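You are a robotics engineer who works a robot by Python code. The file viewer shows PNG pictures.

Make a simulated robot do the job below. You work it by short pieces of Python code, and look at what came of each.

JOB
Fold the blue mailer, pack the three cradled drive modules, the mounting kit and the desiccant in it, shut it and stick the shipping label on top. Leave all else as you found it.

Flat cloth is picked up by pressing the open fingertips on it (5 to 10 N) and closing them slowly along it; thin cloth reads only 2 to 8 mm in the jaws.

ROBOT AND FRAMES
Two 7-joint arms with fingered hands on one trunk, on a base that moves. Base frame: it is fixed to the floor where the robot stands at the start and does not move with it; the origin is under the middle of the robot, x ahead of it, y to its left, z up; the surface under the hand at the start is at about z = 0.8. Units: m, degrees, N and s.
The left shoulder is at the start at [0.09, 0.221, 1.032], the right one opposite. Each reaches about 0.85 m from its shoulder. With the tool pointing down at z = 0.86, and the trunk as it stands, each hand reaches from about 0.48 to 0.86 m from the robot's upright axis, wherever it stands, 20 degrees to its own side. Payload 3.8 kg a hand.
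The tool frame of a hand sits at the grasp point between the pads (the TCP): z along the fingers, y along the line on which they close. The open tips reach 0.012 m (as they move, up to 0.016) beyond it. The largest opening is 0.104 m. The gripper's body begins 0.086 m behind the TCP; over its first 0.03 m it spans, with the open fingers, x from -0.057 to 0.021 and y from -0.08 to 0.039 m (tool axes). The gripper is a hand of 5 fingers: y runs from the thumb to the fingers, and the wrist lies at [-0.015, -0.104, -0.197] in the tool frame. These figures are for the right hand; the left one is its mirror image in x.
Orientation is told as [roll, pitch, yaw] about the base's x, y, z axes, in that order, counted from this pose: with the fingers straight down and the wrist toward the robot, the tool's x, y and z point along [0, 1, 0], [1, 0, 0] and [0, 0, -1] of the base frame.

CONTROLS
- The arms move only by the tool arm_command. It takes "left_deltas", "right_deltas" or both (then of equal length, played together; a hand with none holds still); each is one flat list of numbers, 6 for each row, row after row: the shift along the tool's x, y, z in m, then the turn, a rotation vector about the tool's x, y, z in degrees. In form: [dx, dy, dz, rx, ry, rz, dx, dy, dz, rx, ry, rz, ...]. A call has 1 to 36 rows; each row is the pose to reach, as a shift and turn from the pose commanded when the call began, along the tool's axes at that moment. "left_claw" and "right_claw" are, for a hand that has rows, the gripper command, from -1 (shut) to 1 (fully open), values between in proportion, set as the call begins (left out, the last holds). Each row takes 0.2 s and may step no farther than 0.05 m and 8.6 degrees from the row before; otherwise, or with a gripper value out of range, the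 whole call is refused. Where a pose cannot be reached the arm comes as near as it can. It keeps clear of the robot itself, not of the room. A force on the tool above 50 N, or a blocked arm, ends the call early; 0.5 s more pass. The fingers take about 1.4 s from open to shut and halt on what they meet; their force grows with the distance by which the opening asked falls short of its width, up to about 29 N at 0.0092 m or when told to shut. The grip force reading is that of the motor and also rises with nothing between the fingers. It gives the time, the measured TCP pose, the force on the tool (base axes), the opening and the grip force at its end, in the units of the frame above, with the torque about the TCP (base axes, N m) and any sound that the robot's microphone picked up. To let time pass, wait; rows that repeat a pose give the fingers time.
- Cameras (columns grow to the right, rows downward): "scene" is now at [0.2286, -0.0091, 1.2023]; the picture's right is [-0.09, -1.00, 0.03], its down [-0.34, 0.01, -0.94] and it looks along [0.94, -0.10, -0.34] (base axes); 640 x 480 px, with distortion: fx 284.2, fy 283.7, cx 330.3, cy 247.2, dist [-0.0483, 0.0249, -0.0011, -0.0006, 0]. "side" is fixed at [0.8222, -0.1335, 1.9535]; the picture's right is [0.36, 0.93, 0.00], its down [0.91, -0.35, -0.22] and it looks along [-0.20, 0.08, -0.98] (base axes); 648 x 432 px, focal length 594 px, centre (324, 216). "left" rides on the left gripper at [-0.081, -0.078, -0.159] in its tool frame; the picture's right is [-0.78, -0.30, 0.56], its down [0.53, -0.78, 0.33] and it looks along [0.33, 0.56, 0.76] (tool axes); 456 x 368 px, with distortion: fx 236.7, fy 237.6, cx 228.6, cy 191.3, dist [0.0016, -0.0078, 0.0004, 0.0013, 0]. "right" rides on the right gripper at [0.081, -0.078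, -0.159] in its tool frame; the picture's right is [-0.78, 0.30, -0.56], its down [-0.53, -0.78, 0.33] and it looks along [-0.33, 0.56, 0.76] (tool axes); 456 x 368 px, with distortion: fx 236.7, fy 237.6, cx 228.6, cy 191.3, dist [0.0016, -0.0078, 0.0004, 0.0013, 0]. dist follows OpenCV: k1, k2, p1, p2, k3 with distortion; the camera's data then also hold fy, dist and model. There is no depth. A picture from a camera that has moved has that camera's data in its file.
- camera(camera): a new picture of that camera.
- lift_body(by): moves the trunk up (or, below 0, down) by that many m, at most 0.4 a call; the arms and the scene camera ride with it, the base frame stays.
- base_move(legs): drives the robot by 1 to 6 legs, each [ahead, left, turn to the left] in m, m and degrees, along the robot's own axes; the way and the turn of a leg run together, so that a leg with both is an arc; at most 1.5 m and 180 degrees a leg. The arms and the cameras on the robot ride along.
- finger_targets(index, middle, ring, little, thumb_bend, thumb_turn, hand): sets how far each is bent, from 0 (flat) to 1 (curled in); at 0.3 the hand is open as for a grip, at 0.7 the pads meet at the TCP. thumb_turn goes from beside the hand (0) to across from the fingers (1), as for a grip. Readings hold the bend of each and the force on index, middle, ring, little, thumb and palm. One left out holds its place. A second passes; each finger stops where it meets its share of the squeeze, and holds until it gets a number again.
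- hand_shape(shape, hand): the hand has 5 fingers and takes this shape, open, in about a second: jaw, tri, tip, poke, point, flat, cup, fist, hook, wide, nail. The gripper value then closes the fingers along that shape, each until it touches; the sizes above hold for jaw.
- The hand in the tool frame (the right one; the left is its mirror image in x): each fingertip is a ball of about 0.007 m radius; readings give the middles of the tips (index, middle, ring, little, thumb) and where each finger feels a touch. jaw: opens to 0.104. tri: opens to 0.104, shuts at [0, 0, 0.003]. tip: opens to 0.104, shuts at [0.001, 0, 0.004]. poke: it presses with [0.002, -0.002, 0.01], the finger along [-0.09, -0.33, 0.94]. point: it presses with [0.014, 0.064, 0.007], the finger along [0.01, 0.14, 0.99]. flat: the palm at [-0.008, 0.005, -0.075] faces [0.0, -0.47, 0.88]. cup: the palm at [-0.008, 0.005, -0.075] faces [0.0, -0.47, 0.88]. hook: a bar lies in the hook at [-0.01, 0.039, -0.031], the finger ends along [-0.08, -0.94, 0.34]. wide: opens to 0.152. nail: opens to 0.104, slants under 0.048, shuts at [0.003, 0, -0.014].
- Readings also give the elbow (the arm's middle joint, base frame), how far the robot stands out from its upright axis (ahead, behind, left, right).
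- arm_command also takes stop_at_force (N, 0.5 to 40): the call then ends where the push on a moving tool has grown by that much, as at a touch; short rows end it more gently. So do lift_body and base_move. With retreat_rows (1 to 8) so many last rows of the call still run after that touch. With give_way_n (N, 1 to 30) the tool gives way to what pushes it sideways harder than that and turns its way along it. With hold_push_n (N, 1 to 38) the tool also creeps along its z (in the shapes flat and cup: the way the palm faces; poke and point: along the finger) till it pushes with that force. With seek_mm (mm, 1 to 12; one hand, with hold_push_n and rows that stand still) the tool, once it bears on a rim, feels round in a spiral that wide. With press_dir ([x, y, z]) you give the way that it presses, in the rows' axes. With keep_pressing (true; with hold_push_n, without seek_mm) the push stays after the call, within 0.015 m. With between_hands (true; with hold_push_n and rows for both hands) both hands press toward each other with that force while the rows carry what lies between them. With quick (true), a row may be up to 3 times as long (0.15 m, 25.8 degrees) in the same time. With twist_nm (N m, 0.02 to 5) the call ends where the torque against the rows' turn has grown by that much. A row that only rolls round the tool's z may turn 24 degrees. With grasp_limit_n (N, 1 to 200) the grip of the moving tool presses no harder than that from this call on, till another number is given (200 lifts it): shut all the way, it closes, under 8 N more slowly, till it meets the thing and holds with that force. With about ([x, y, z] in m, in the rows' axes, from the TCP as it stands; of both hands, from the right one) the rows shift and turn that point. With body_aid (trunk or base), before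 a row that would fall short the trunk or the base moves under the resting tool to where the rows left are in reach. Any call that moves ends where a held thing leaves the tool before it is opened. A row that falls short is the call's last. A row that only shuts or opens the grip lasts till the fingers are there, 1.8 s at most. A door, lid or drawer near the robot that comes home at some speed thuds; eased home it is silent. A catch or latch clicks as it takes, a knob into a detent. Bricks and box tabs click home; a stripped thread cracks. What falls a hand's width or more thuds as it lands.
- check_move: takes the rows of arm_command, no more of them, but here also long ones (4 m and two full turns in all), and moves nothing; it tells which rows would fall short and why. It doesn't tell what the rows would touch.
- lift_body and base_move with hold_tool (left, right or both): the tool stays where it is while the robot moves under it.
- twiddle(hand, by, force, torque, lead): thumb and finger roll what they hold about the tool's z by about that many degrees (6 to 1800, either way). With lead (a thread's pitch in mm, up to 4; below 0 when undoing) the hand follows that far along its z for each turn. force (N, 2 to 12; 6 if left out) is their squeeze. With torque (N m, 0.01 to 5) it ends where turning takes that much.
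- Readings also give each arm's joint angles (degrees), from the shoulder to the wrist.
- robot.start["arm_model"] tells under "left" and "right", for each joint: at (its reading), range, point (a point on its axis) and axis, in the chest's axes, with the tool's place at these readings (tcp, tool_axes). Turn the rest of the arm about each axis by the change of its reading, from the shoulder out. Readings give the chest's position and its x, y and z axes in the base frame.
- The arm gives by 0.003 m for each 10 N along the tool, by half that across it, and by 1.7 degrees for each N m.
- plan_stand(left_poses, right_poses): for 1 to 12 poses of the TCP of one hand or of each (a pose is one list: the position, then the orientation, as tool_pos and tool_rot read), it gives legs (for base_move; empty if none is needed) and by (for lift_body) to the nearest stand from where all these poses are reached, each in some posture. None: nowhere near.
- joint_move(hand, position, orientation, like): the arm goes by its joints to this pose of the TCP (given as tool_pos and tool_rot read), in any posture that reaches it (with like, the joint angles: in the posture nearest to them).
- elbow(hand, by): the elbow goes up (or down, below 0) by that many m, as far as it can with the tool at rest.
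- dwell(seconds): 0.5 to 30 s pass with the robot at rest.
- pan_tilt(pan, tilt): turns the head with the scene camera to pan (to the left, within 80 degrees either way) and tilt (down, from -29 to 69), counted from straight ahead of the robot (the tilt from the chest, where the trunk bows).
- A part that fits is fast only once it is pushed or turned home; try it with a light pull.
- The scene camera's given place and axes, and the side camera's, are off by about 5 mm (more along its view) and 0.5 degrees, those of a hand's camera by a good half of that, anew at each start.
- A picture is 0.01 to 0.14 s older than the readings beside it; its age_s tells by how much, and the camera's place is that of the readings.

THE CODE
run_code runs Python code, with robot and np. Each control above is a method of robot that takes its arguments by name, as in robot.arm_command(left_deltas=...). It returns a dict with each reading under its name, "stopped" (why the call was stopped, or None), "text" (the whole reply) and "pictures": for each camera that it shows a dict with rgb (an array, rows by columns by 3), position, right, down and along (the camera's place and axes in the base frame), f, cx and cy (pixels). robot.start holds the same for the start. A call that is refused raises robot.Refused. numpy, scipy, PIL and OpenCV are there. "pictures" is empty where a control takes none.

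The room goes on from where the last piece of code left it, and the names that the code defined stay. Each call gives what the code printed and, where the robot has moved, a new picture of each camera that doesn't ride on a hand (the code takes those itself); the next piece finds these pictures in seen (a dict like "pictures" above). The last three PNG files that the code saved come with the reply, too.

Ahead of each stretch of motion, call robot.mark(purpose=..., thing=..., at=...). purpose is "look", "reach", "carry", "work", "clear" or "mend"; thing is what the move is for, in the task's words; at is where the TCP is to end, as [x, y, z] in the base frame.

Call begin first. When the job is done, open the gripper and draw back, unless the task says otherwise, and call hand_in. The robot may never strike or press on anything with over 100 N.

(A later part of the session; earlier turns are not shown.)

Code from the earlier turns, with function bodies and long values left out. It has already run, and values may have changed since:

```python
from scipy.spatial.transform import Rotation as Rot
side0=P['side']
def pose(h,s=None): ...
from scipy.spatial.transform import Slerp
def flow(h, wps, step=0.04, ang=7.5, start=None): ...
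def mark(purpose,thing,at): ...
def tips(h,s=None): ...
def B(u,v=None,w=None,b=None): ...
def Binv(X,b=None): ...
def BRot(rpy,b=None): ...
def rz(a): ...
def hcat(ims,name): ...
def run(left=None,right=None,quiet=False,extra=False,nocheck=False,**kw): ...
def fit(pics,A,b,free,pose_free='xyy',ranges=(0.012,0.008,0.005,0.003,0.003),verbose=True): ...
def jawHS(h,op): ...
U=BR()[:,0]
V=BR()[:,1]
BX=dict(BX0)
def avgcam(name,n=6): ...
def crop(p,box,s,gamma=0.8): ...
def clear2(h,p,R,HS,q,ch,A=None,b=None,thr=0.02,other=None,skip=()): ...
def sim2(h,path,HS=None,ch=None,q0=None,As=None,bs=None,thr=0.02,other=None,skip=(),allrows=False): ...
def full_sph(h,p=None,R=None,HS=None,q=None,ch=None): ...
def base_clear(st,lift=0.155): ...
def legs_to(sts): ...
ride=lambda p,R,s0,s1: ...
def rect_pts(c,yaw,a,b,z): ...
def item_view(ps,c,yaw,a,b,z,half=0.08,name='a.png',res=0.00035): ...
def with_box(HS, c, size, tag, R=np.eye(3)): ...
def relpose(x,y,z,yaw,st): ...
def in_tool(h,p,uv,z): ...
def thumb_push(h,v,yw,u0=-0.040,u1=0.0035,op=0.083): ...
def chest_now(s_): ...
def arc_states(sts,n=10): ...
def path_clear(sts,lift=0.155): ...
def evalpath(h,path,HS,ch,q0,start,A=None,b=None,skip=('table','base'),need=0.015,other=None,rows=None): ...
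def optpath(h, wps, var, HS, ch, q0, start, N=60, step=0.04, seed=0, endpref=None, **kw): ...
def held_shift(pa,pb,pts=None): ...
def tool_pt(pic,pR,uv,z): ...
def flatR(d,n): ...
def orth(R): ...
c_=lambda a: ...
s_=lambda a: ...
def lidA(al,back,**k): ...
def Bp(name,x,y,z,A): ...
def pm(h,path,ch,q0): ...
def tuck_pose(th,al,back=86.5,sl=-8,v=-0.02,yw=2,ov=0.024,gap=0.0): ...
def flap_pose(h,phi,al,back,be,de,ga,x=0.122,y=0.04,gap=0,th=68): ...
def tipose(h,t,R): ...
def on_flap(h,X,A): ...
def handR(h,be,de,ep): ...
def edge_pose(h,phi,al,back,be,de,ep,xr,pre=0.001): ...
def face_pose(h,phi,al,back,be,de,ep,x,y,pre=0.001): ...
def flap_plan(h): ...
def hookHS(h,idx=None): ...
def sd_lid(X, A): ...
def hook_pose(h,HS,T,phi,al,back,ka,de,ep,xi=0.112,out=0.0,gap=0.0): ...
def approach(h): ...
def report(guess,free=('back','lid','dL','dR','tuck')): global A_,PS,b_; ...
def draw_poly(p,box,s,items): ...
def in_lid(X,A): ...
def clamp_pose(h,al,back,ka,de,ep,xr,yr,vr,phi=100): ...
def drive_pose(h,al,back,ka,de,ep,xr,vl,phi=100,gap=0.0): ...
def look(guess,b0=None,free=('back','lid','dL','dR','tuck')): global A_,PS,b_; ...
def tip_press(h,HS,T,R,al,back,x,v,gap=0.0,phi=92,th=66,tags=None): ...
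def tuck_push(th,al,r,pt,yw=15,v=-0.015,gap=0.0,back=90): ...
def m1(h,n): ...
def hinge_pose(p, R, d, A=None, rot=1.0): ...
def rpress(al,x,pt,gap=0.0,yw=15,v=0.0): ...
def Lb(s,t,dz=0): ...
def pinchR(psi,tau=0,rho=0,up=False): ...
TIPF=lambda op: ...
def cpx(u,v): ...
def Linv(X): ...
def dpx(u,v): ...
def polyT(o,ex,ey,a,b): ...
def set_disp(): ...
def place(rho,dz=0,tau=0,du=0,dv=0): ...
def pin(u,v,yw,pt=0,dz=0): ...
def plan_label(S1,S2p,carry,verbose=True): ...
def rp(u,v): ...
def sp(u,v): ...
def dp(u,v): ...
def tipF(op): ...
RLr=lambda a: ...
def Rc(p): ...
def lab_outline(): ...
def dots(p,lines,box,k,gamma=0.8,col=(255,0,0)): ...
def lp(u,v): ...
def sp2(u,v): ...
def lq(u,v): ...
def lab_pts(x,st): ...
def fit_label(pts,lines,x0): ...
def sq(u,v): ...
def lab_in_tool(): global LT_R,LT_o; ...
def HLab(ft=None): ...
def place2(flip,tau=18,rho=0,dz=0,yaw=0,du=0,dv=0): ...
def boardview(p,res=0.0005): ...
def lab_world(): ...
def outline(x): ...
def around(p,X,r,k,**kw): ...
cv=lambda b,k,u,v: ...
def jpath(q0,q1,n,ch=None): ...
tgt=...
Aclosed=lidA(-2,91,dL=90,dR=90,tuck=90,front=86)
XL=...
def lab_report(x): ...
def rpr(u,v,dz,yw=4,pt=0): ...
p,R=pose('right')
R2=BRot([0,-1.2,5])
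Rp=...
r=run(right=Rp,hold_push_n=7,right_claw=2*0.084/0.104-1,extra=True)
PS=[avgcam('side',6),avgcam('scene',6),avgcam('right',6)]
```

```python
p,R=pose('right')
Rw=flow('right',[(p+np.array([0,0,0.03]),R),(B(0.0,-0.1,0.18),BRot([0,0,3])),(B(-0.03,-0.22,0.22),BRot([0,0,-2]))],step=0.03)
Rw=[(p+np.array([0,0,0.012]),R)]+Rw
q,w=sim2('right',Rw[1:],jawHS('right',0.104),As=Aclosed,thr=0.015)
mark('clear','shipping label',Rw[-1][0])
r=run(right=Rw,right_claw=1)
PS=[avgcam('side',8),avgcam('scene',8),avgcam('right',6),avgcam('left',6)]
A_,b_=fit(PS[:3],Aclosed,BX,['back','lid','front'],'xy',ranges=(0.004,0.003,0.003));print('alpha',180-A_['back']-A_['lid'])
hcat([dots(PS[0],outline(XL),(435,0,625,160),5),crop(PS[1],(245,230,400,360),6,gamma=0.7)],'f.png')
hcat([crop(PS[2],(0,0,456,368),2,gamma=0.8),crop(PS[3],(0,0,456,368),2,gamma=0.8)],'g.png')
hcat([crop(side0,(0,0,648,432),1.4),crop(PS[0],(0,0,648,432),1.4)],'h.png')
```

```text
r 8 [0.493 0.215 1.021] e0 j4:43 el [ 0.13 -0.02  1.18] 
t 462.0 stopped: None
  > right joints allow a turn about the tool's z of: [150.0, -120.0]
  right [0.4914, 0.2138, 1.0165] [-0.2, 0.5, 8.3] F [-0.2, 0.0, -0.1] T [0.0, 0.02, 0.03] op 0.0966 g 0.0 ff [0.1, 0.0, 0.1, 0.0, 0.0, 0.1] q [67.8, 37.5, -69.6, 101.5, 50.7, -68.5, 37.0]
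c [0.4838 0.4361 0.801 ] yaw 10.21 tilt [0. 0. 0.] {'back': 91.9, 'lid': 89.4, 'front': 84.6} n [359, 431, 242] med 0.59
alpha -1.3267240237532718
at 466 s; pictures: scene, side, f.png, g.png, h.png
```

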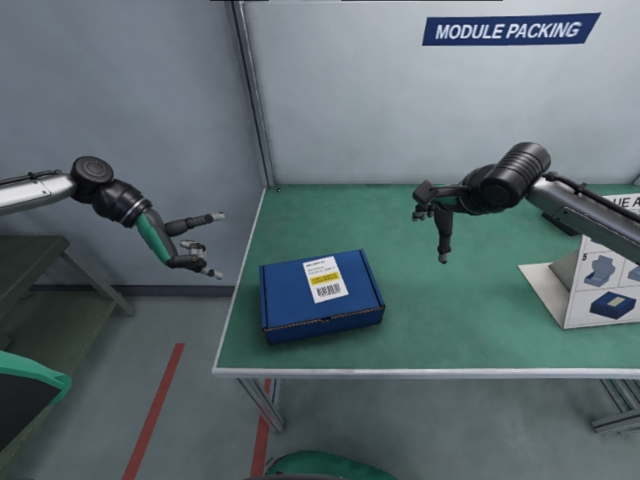

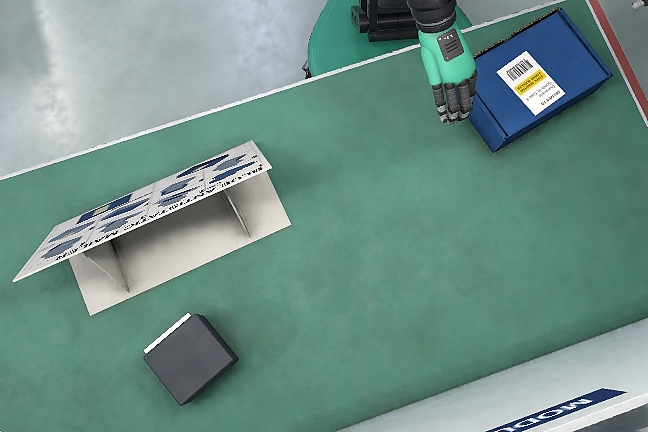

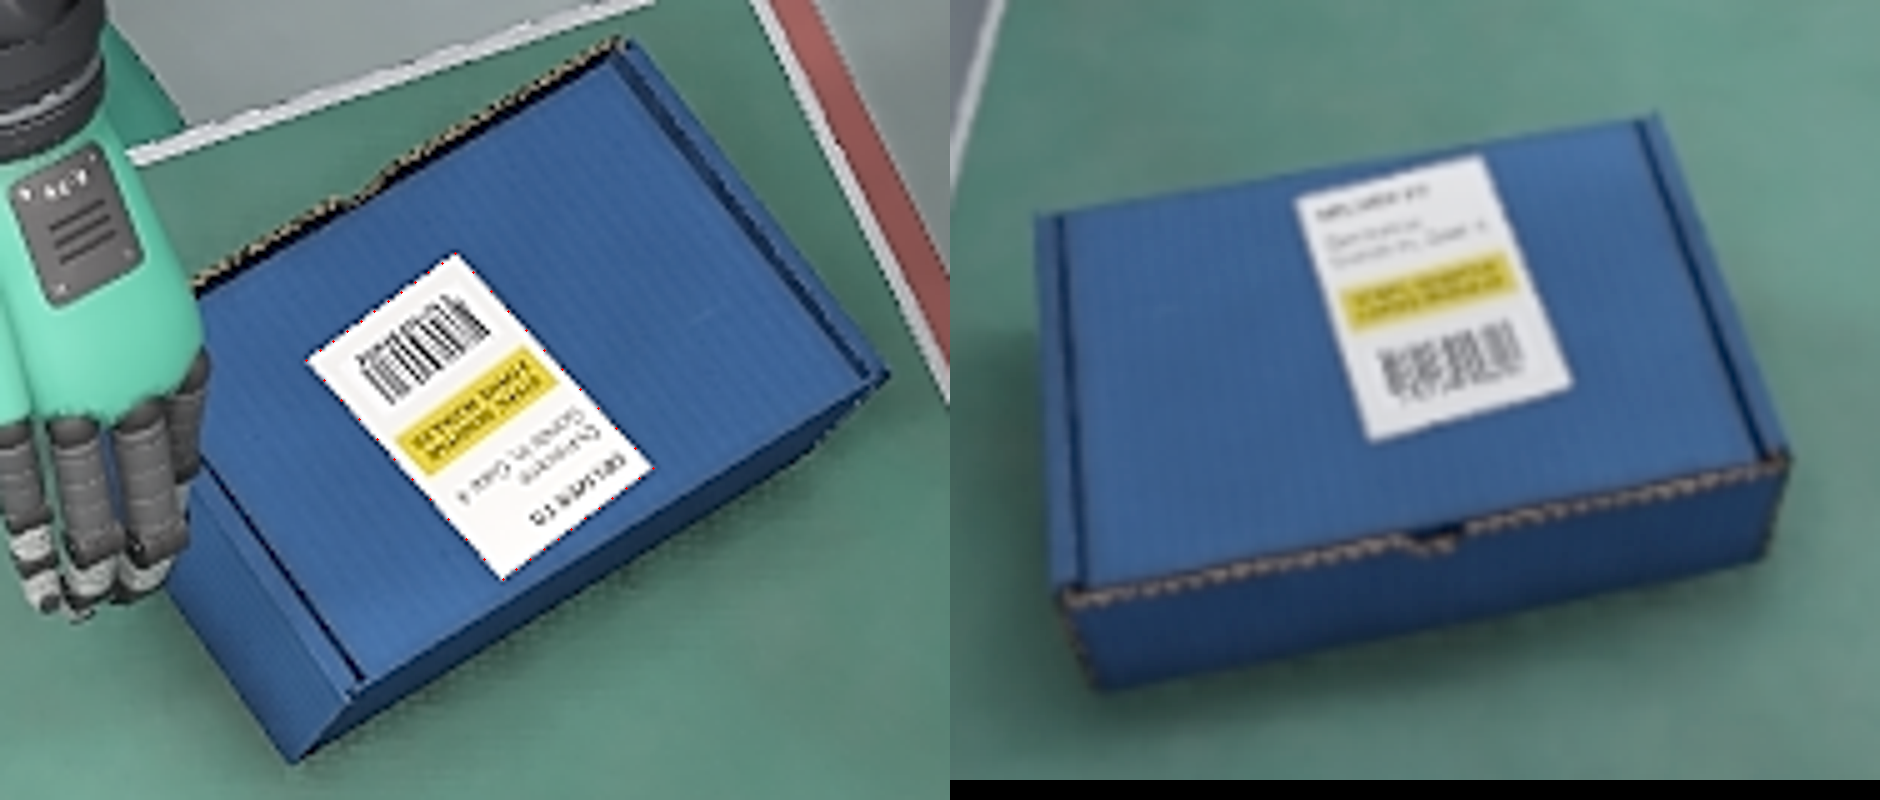

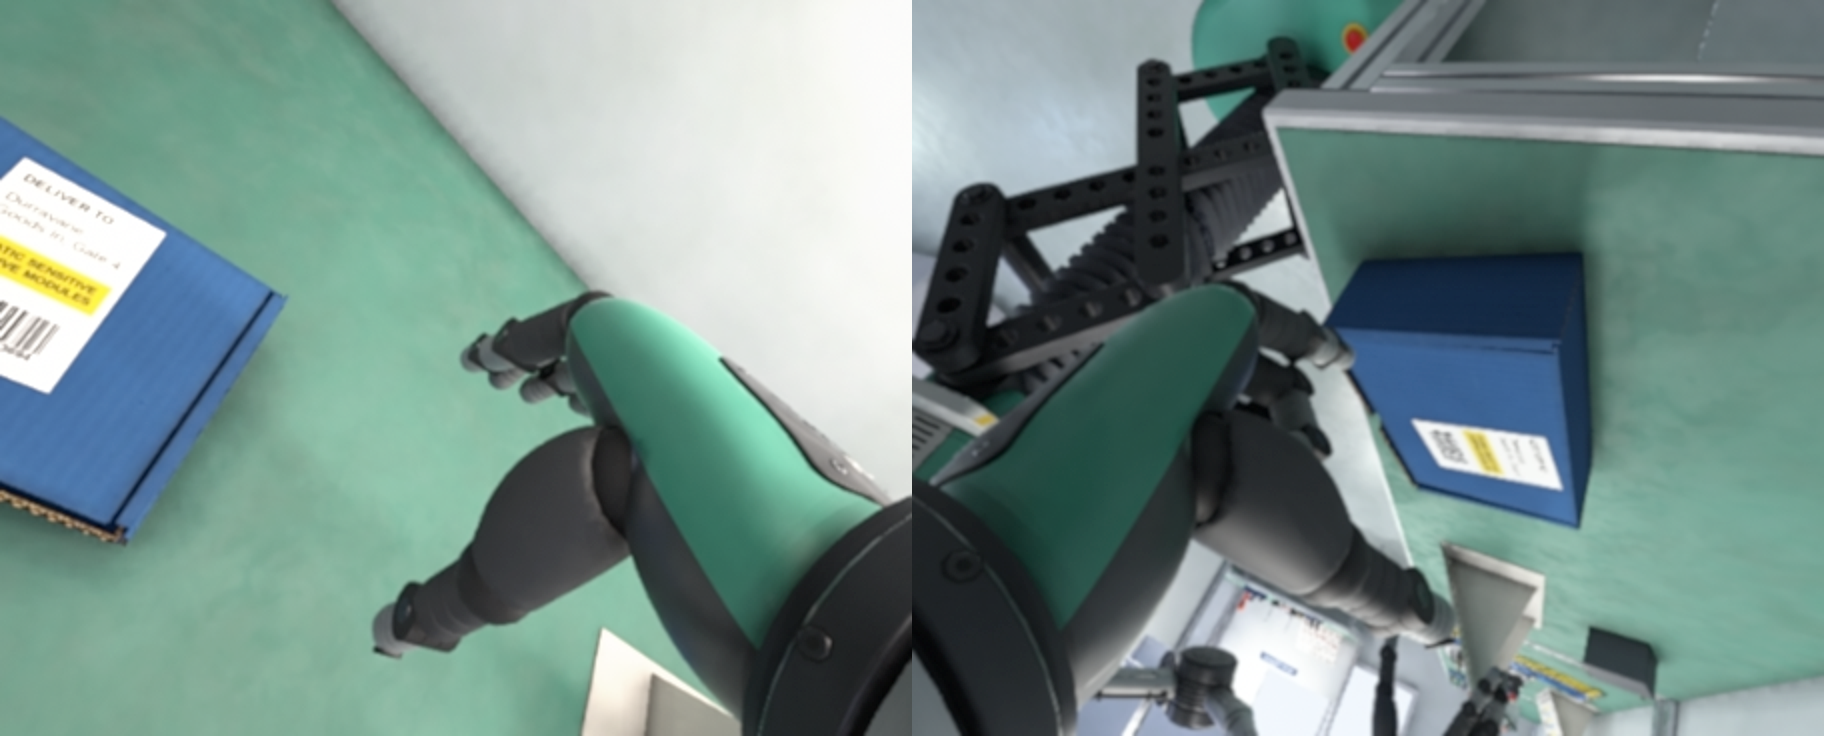

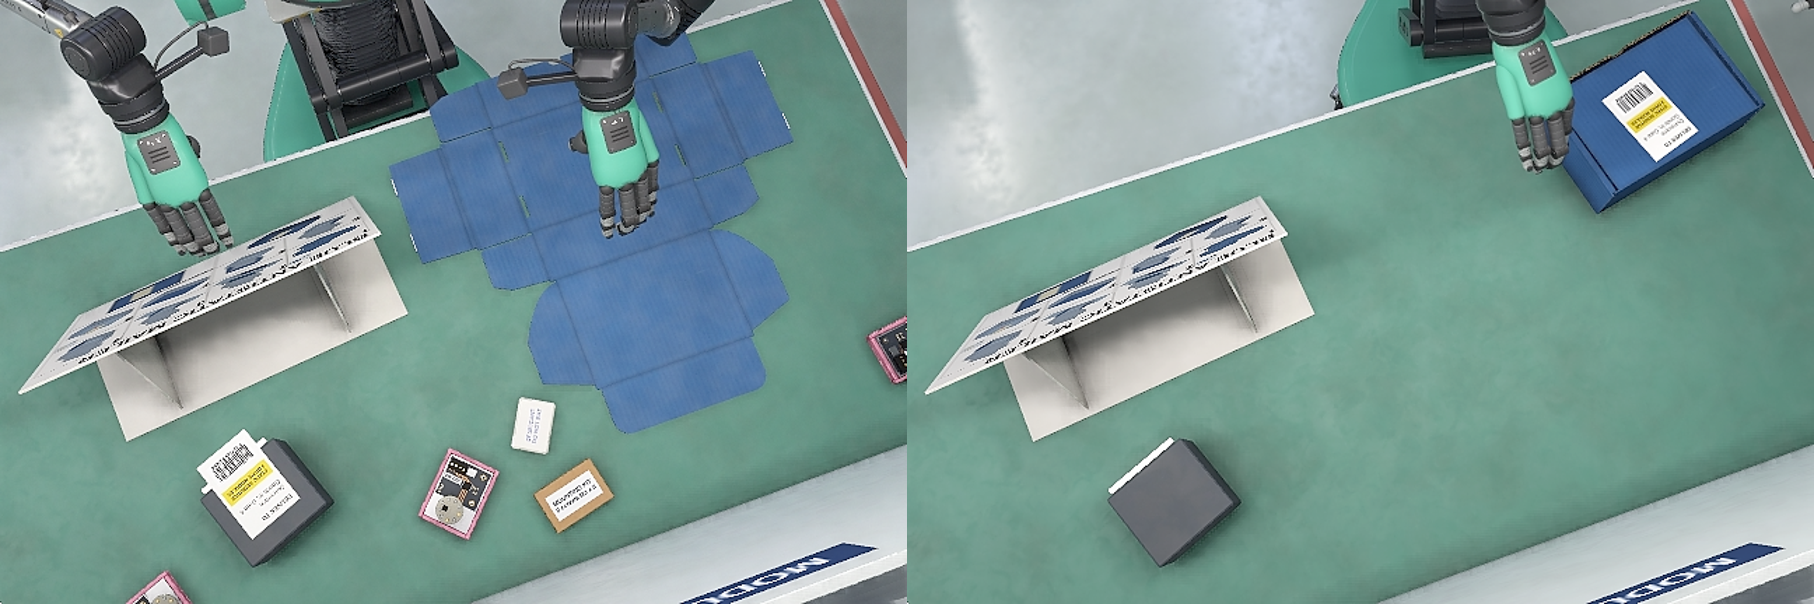

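Request:
hand_in()

```text
Handed in.
```

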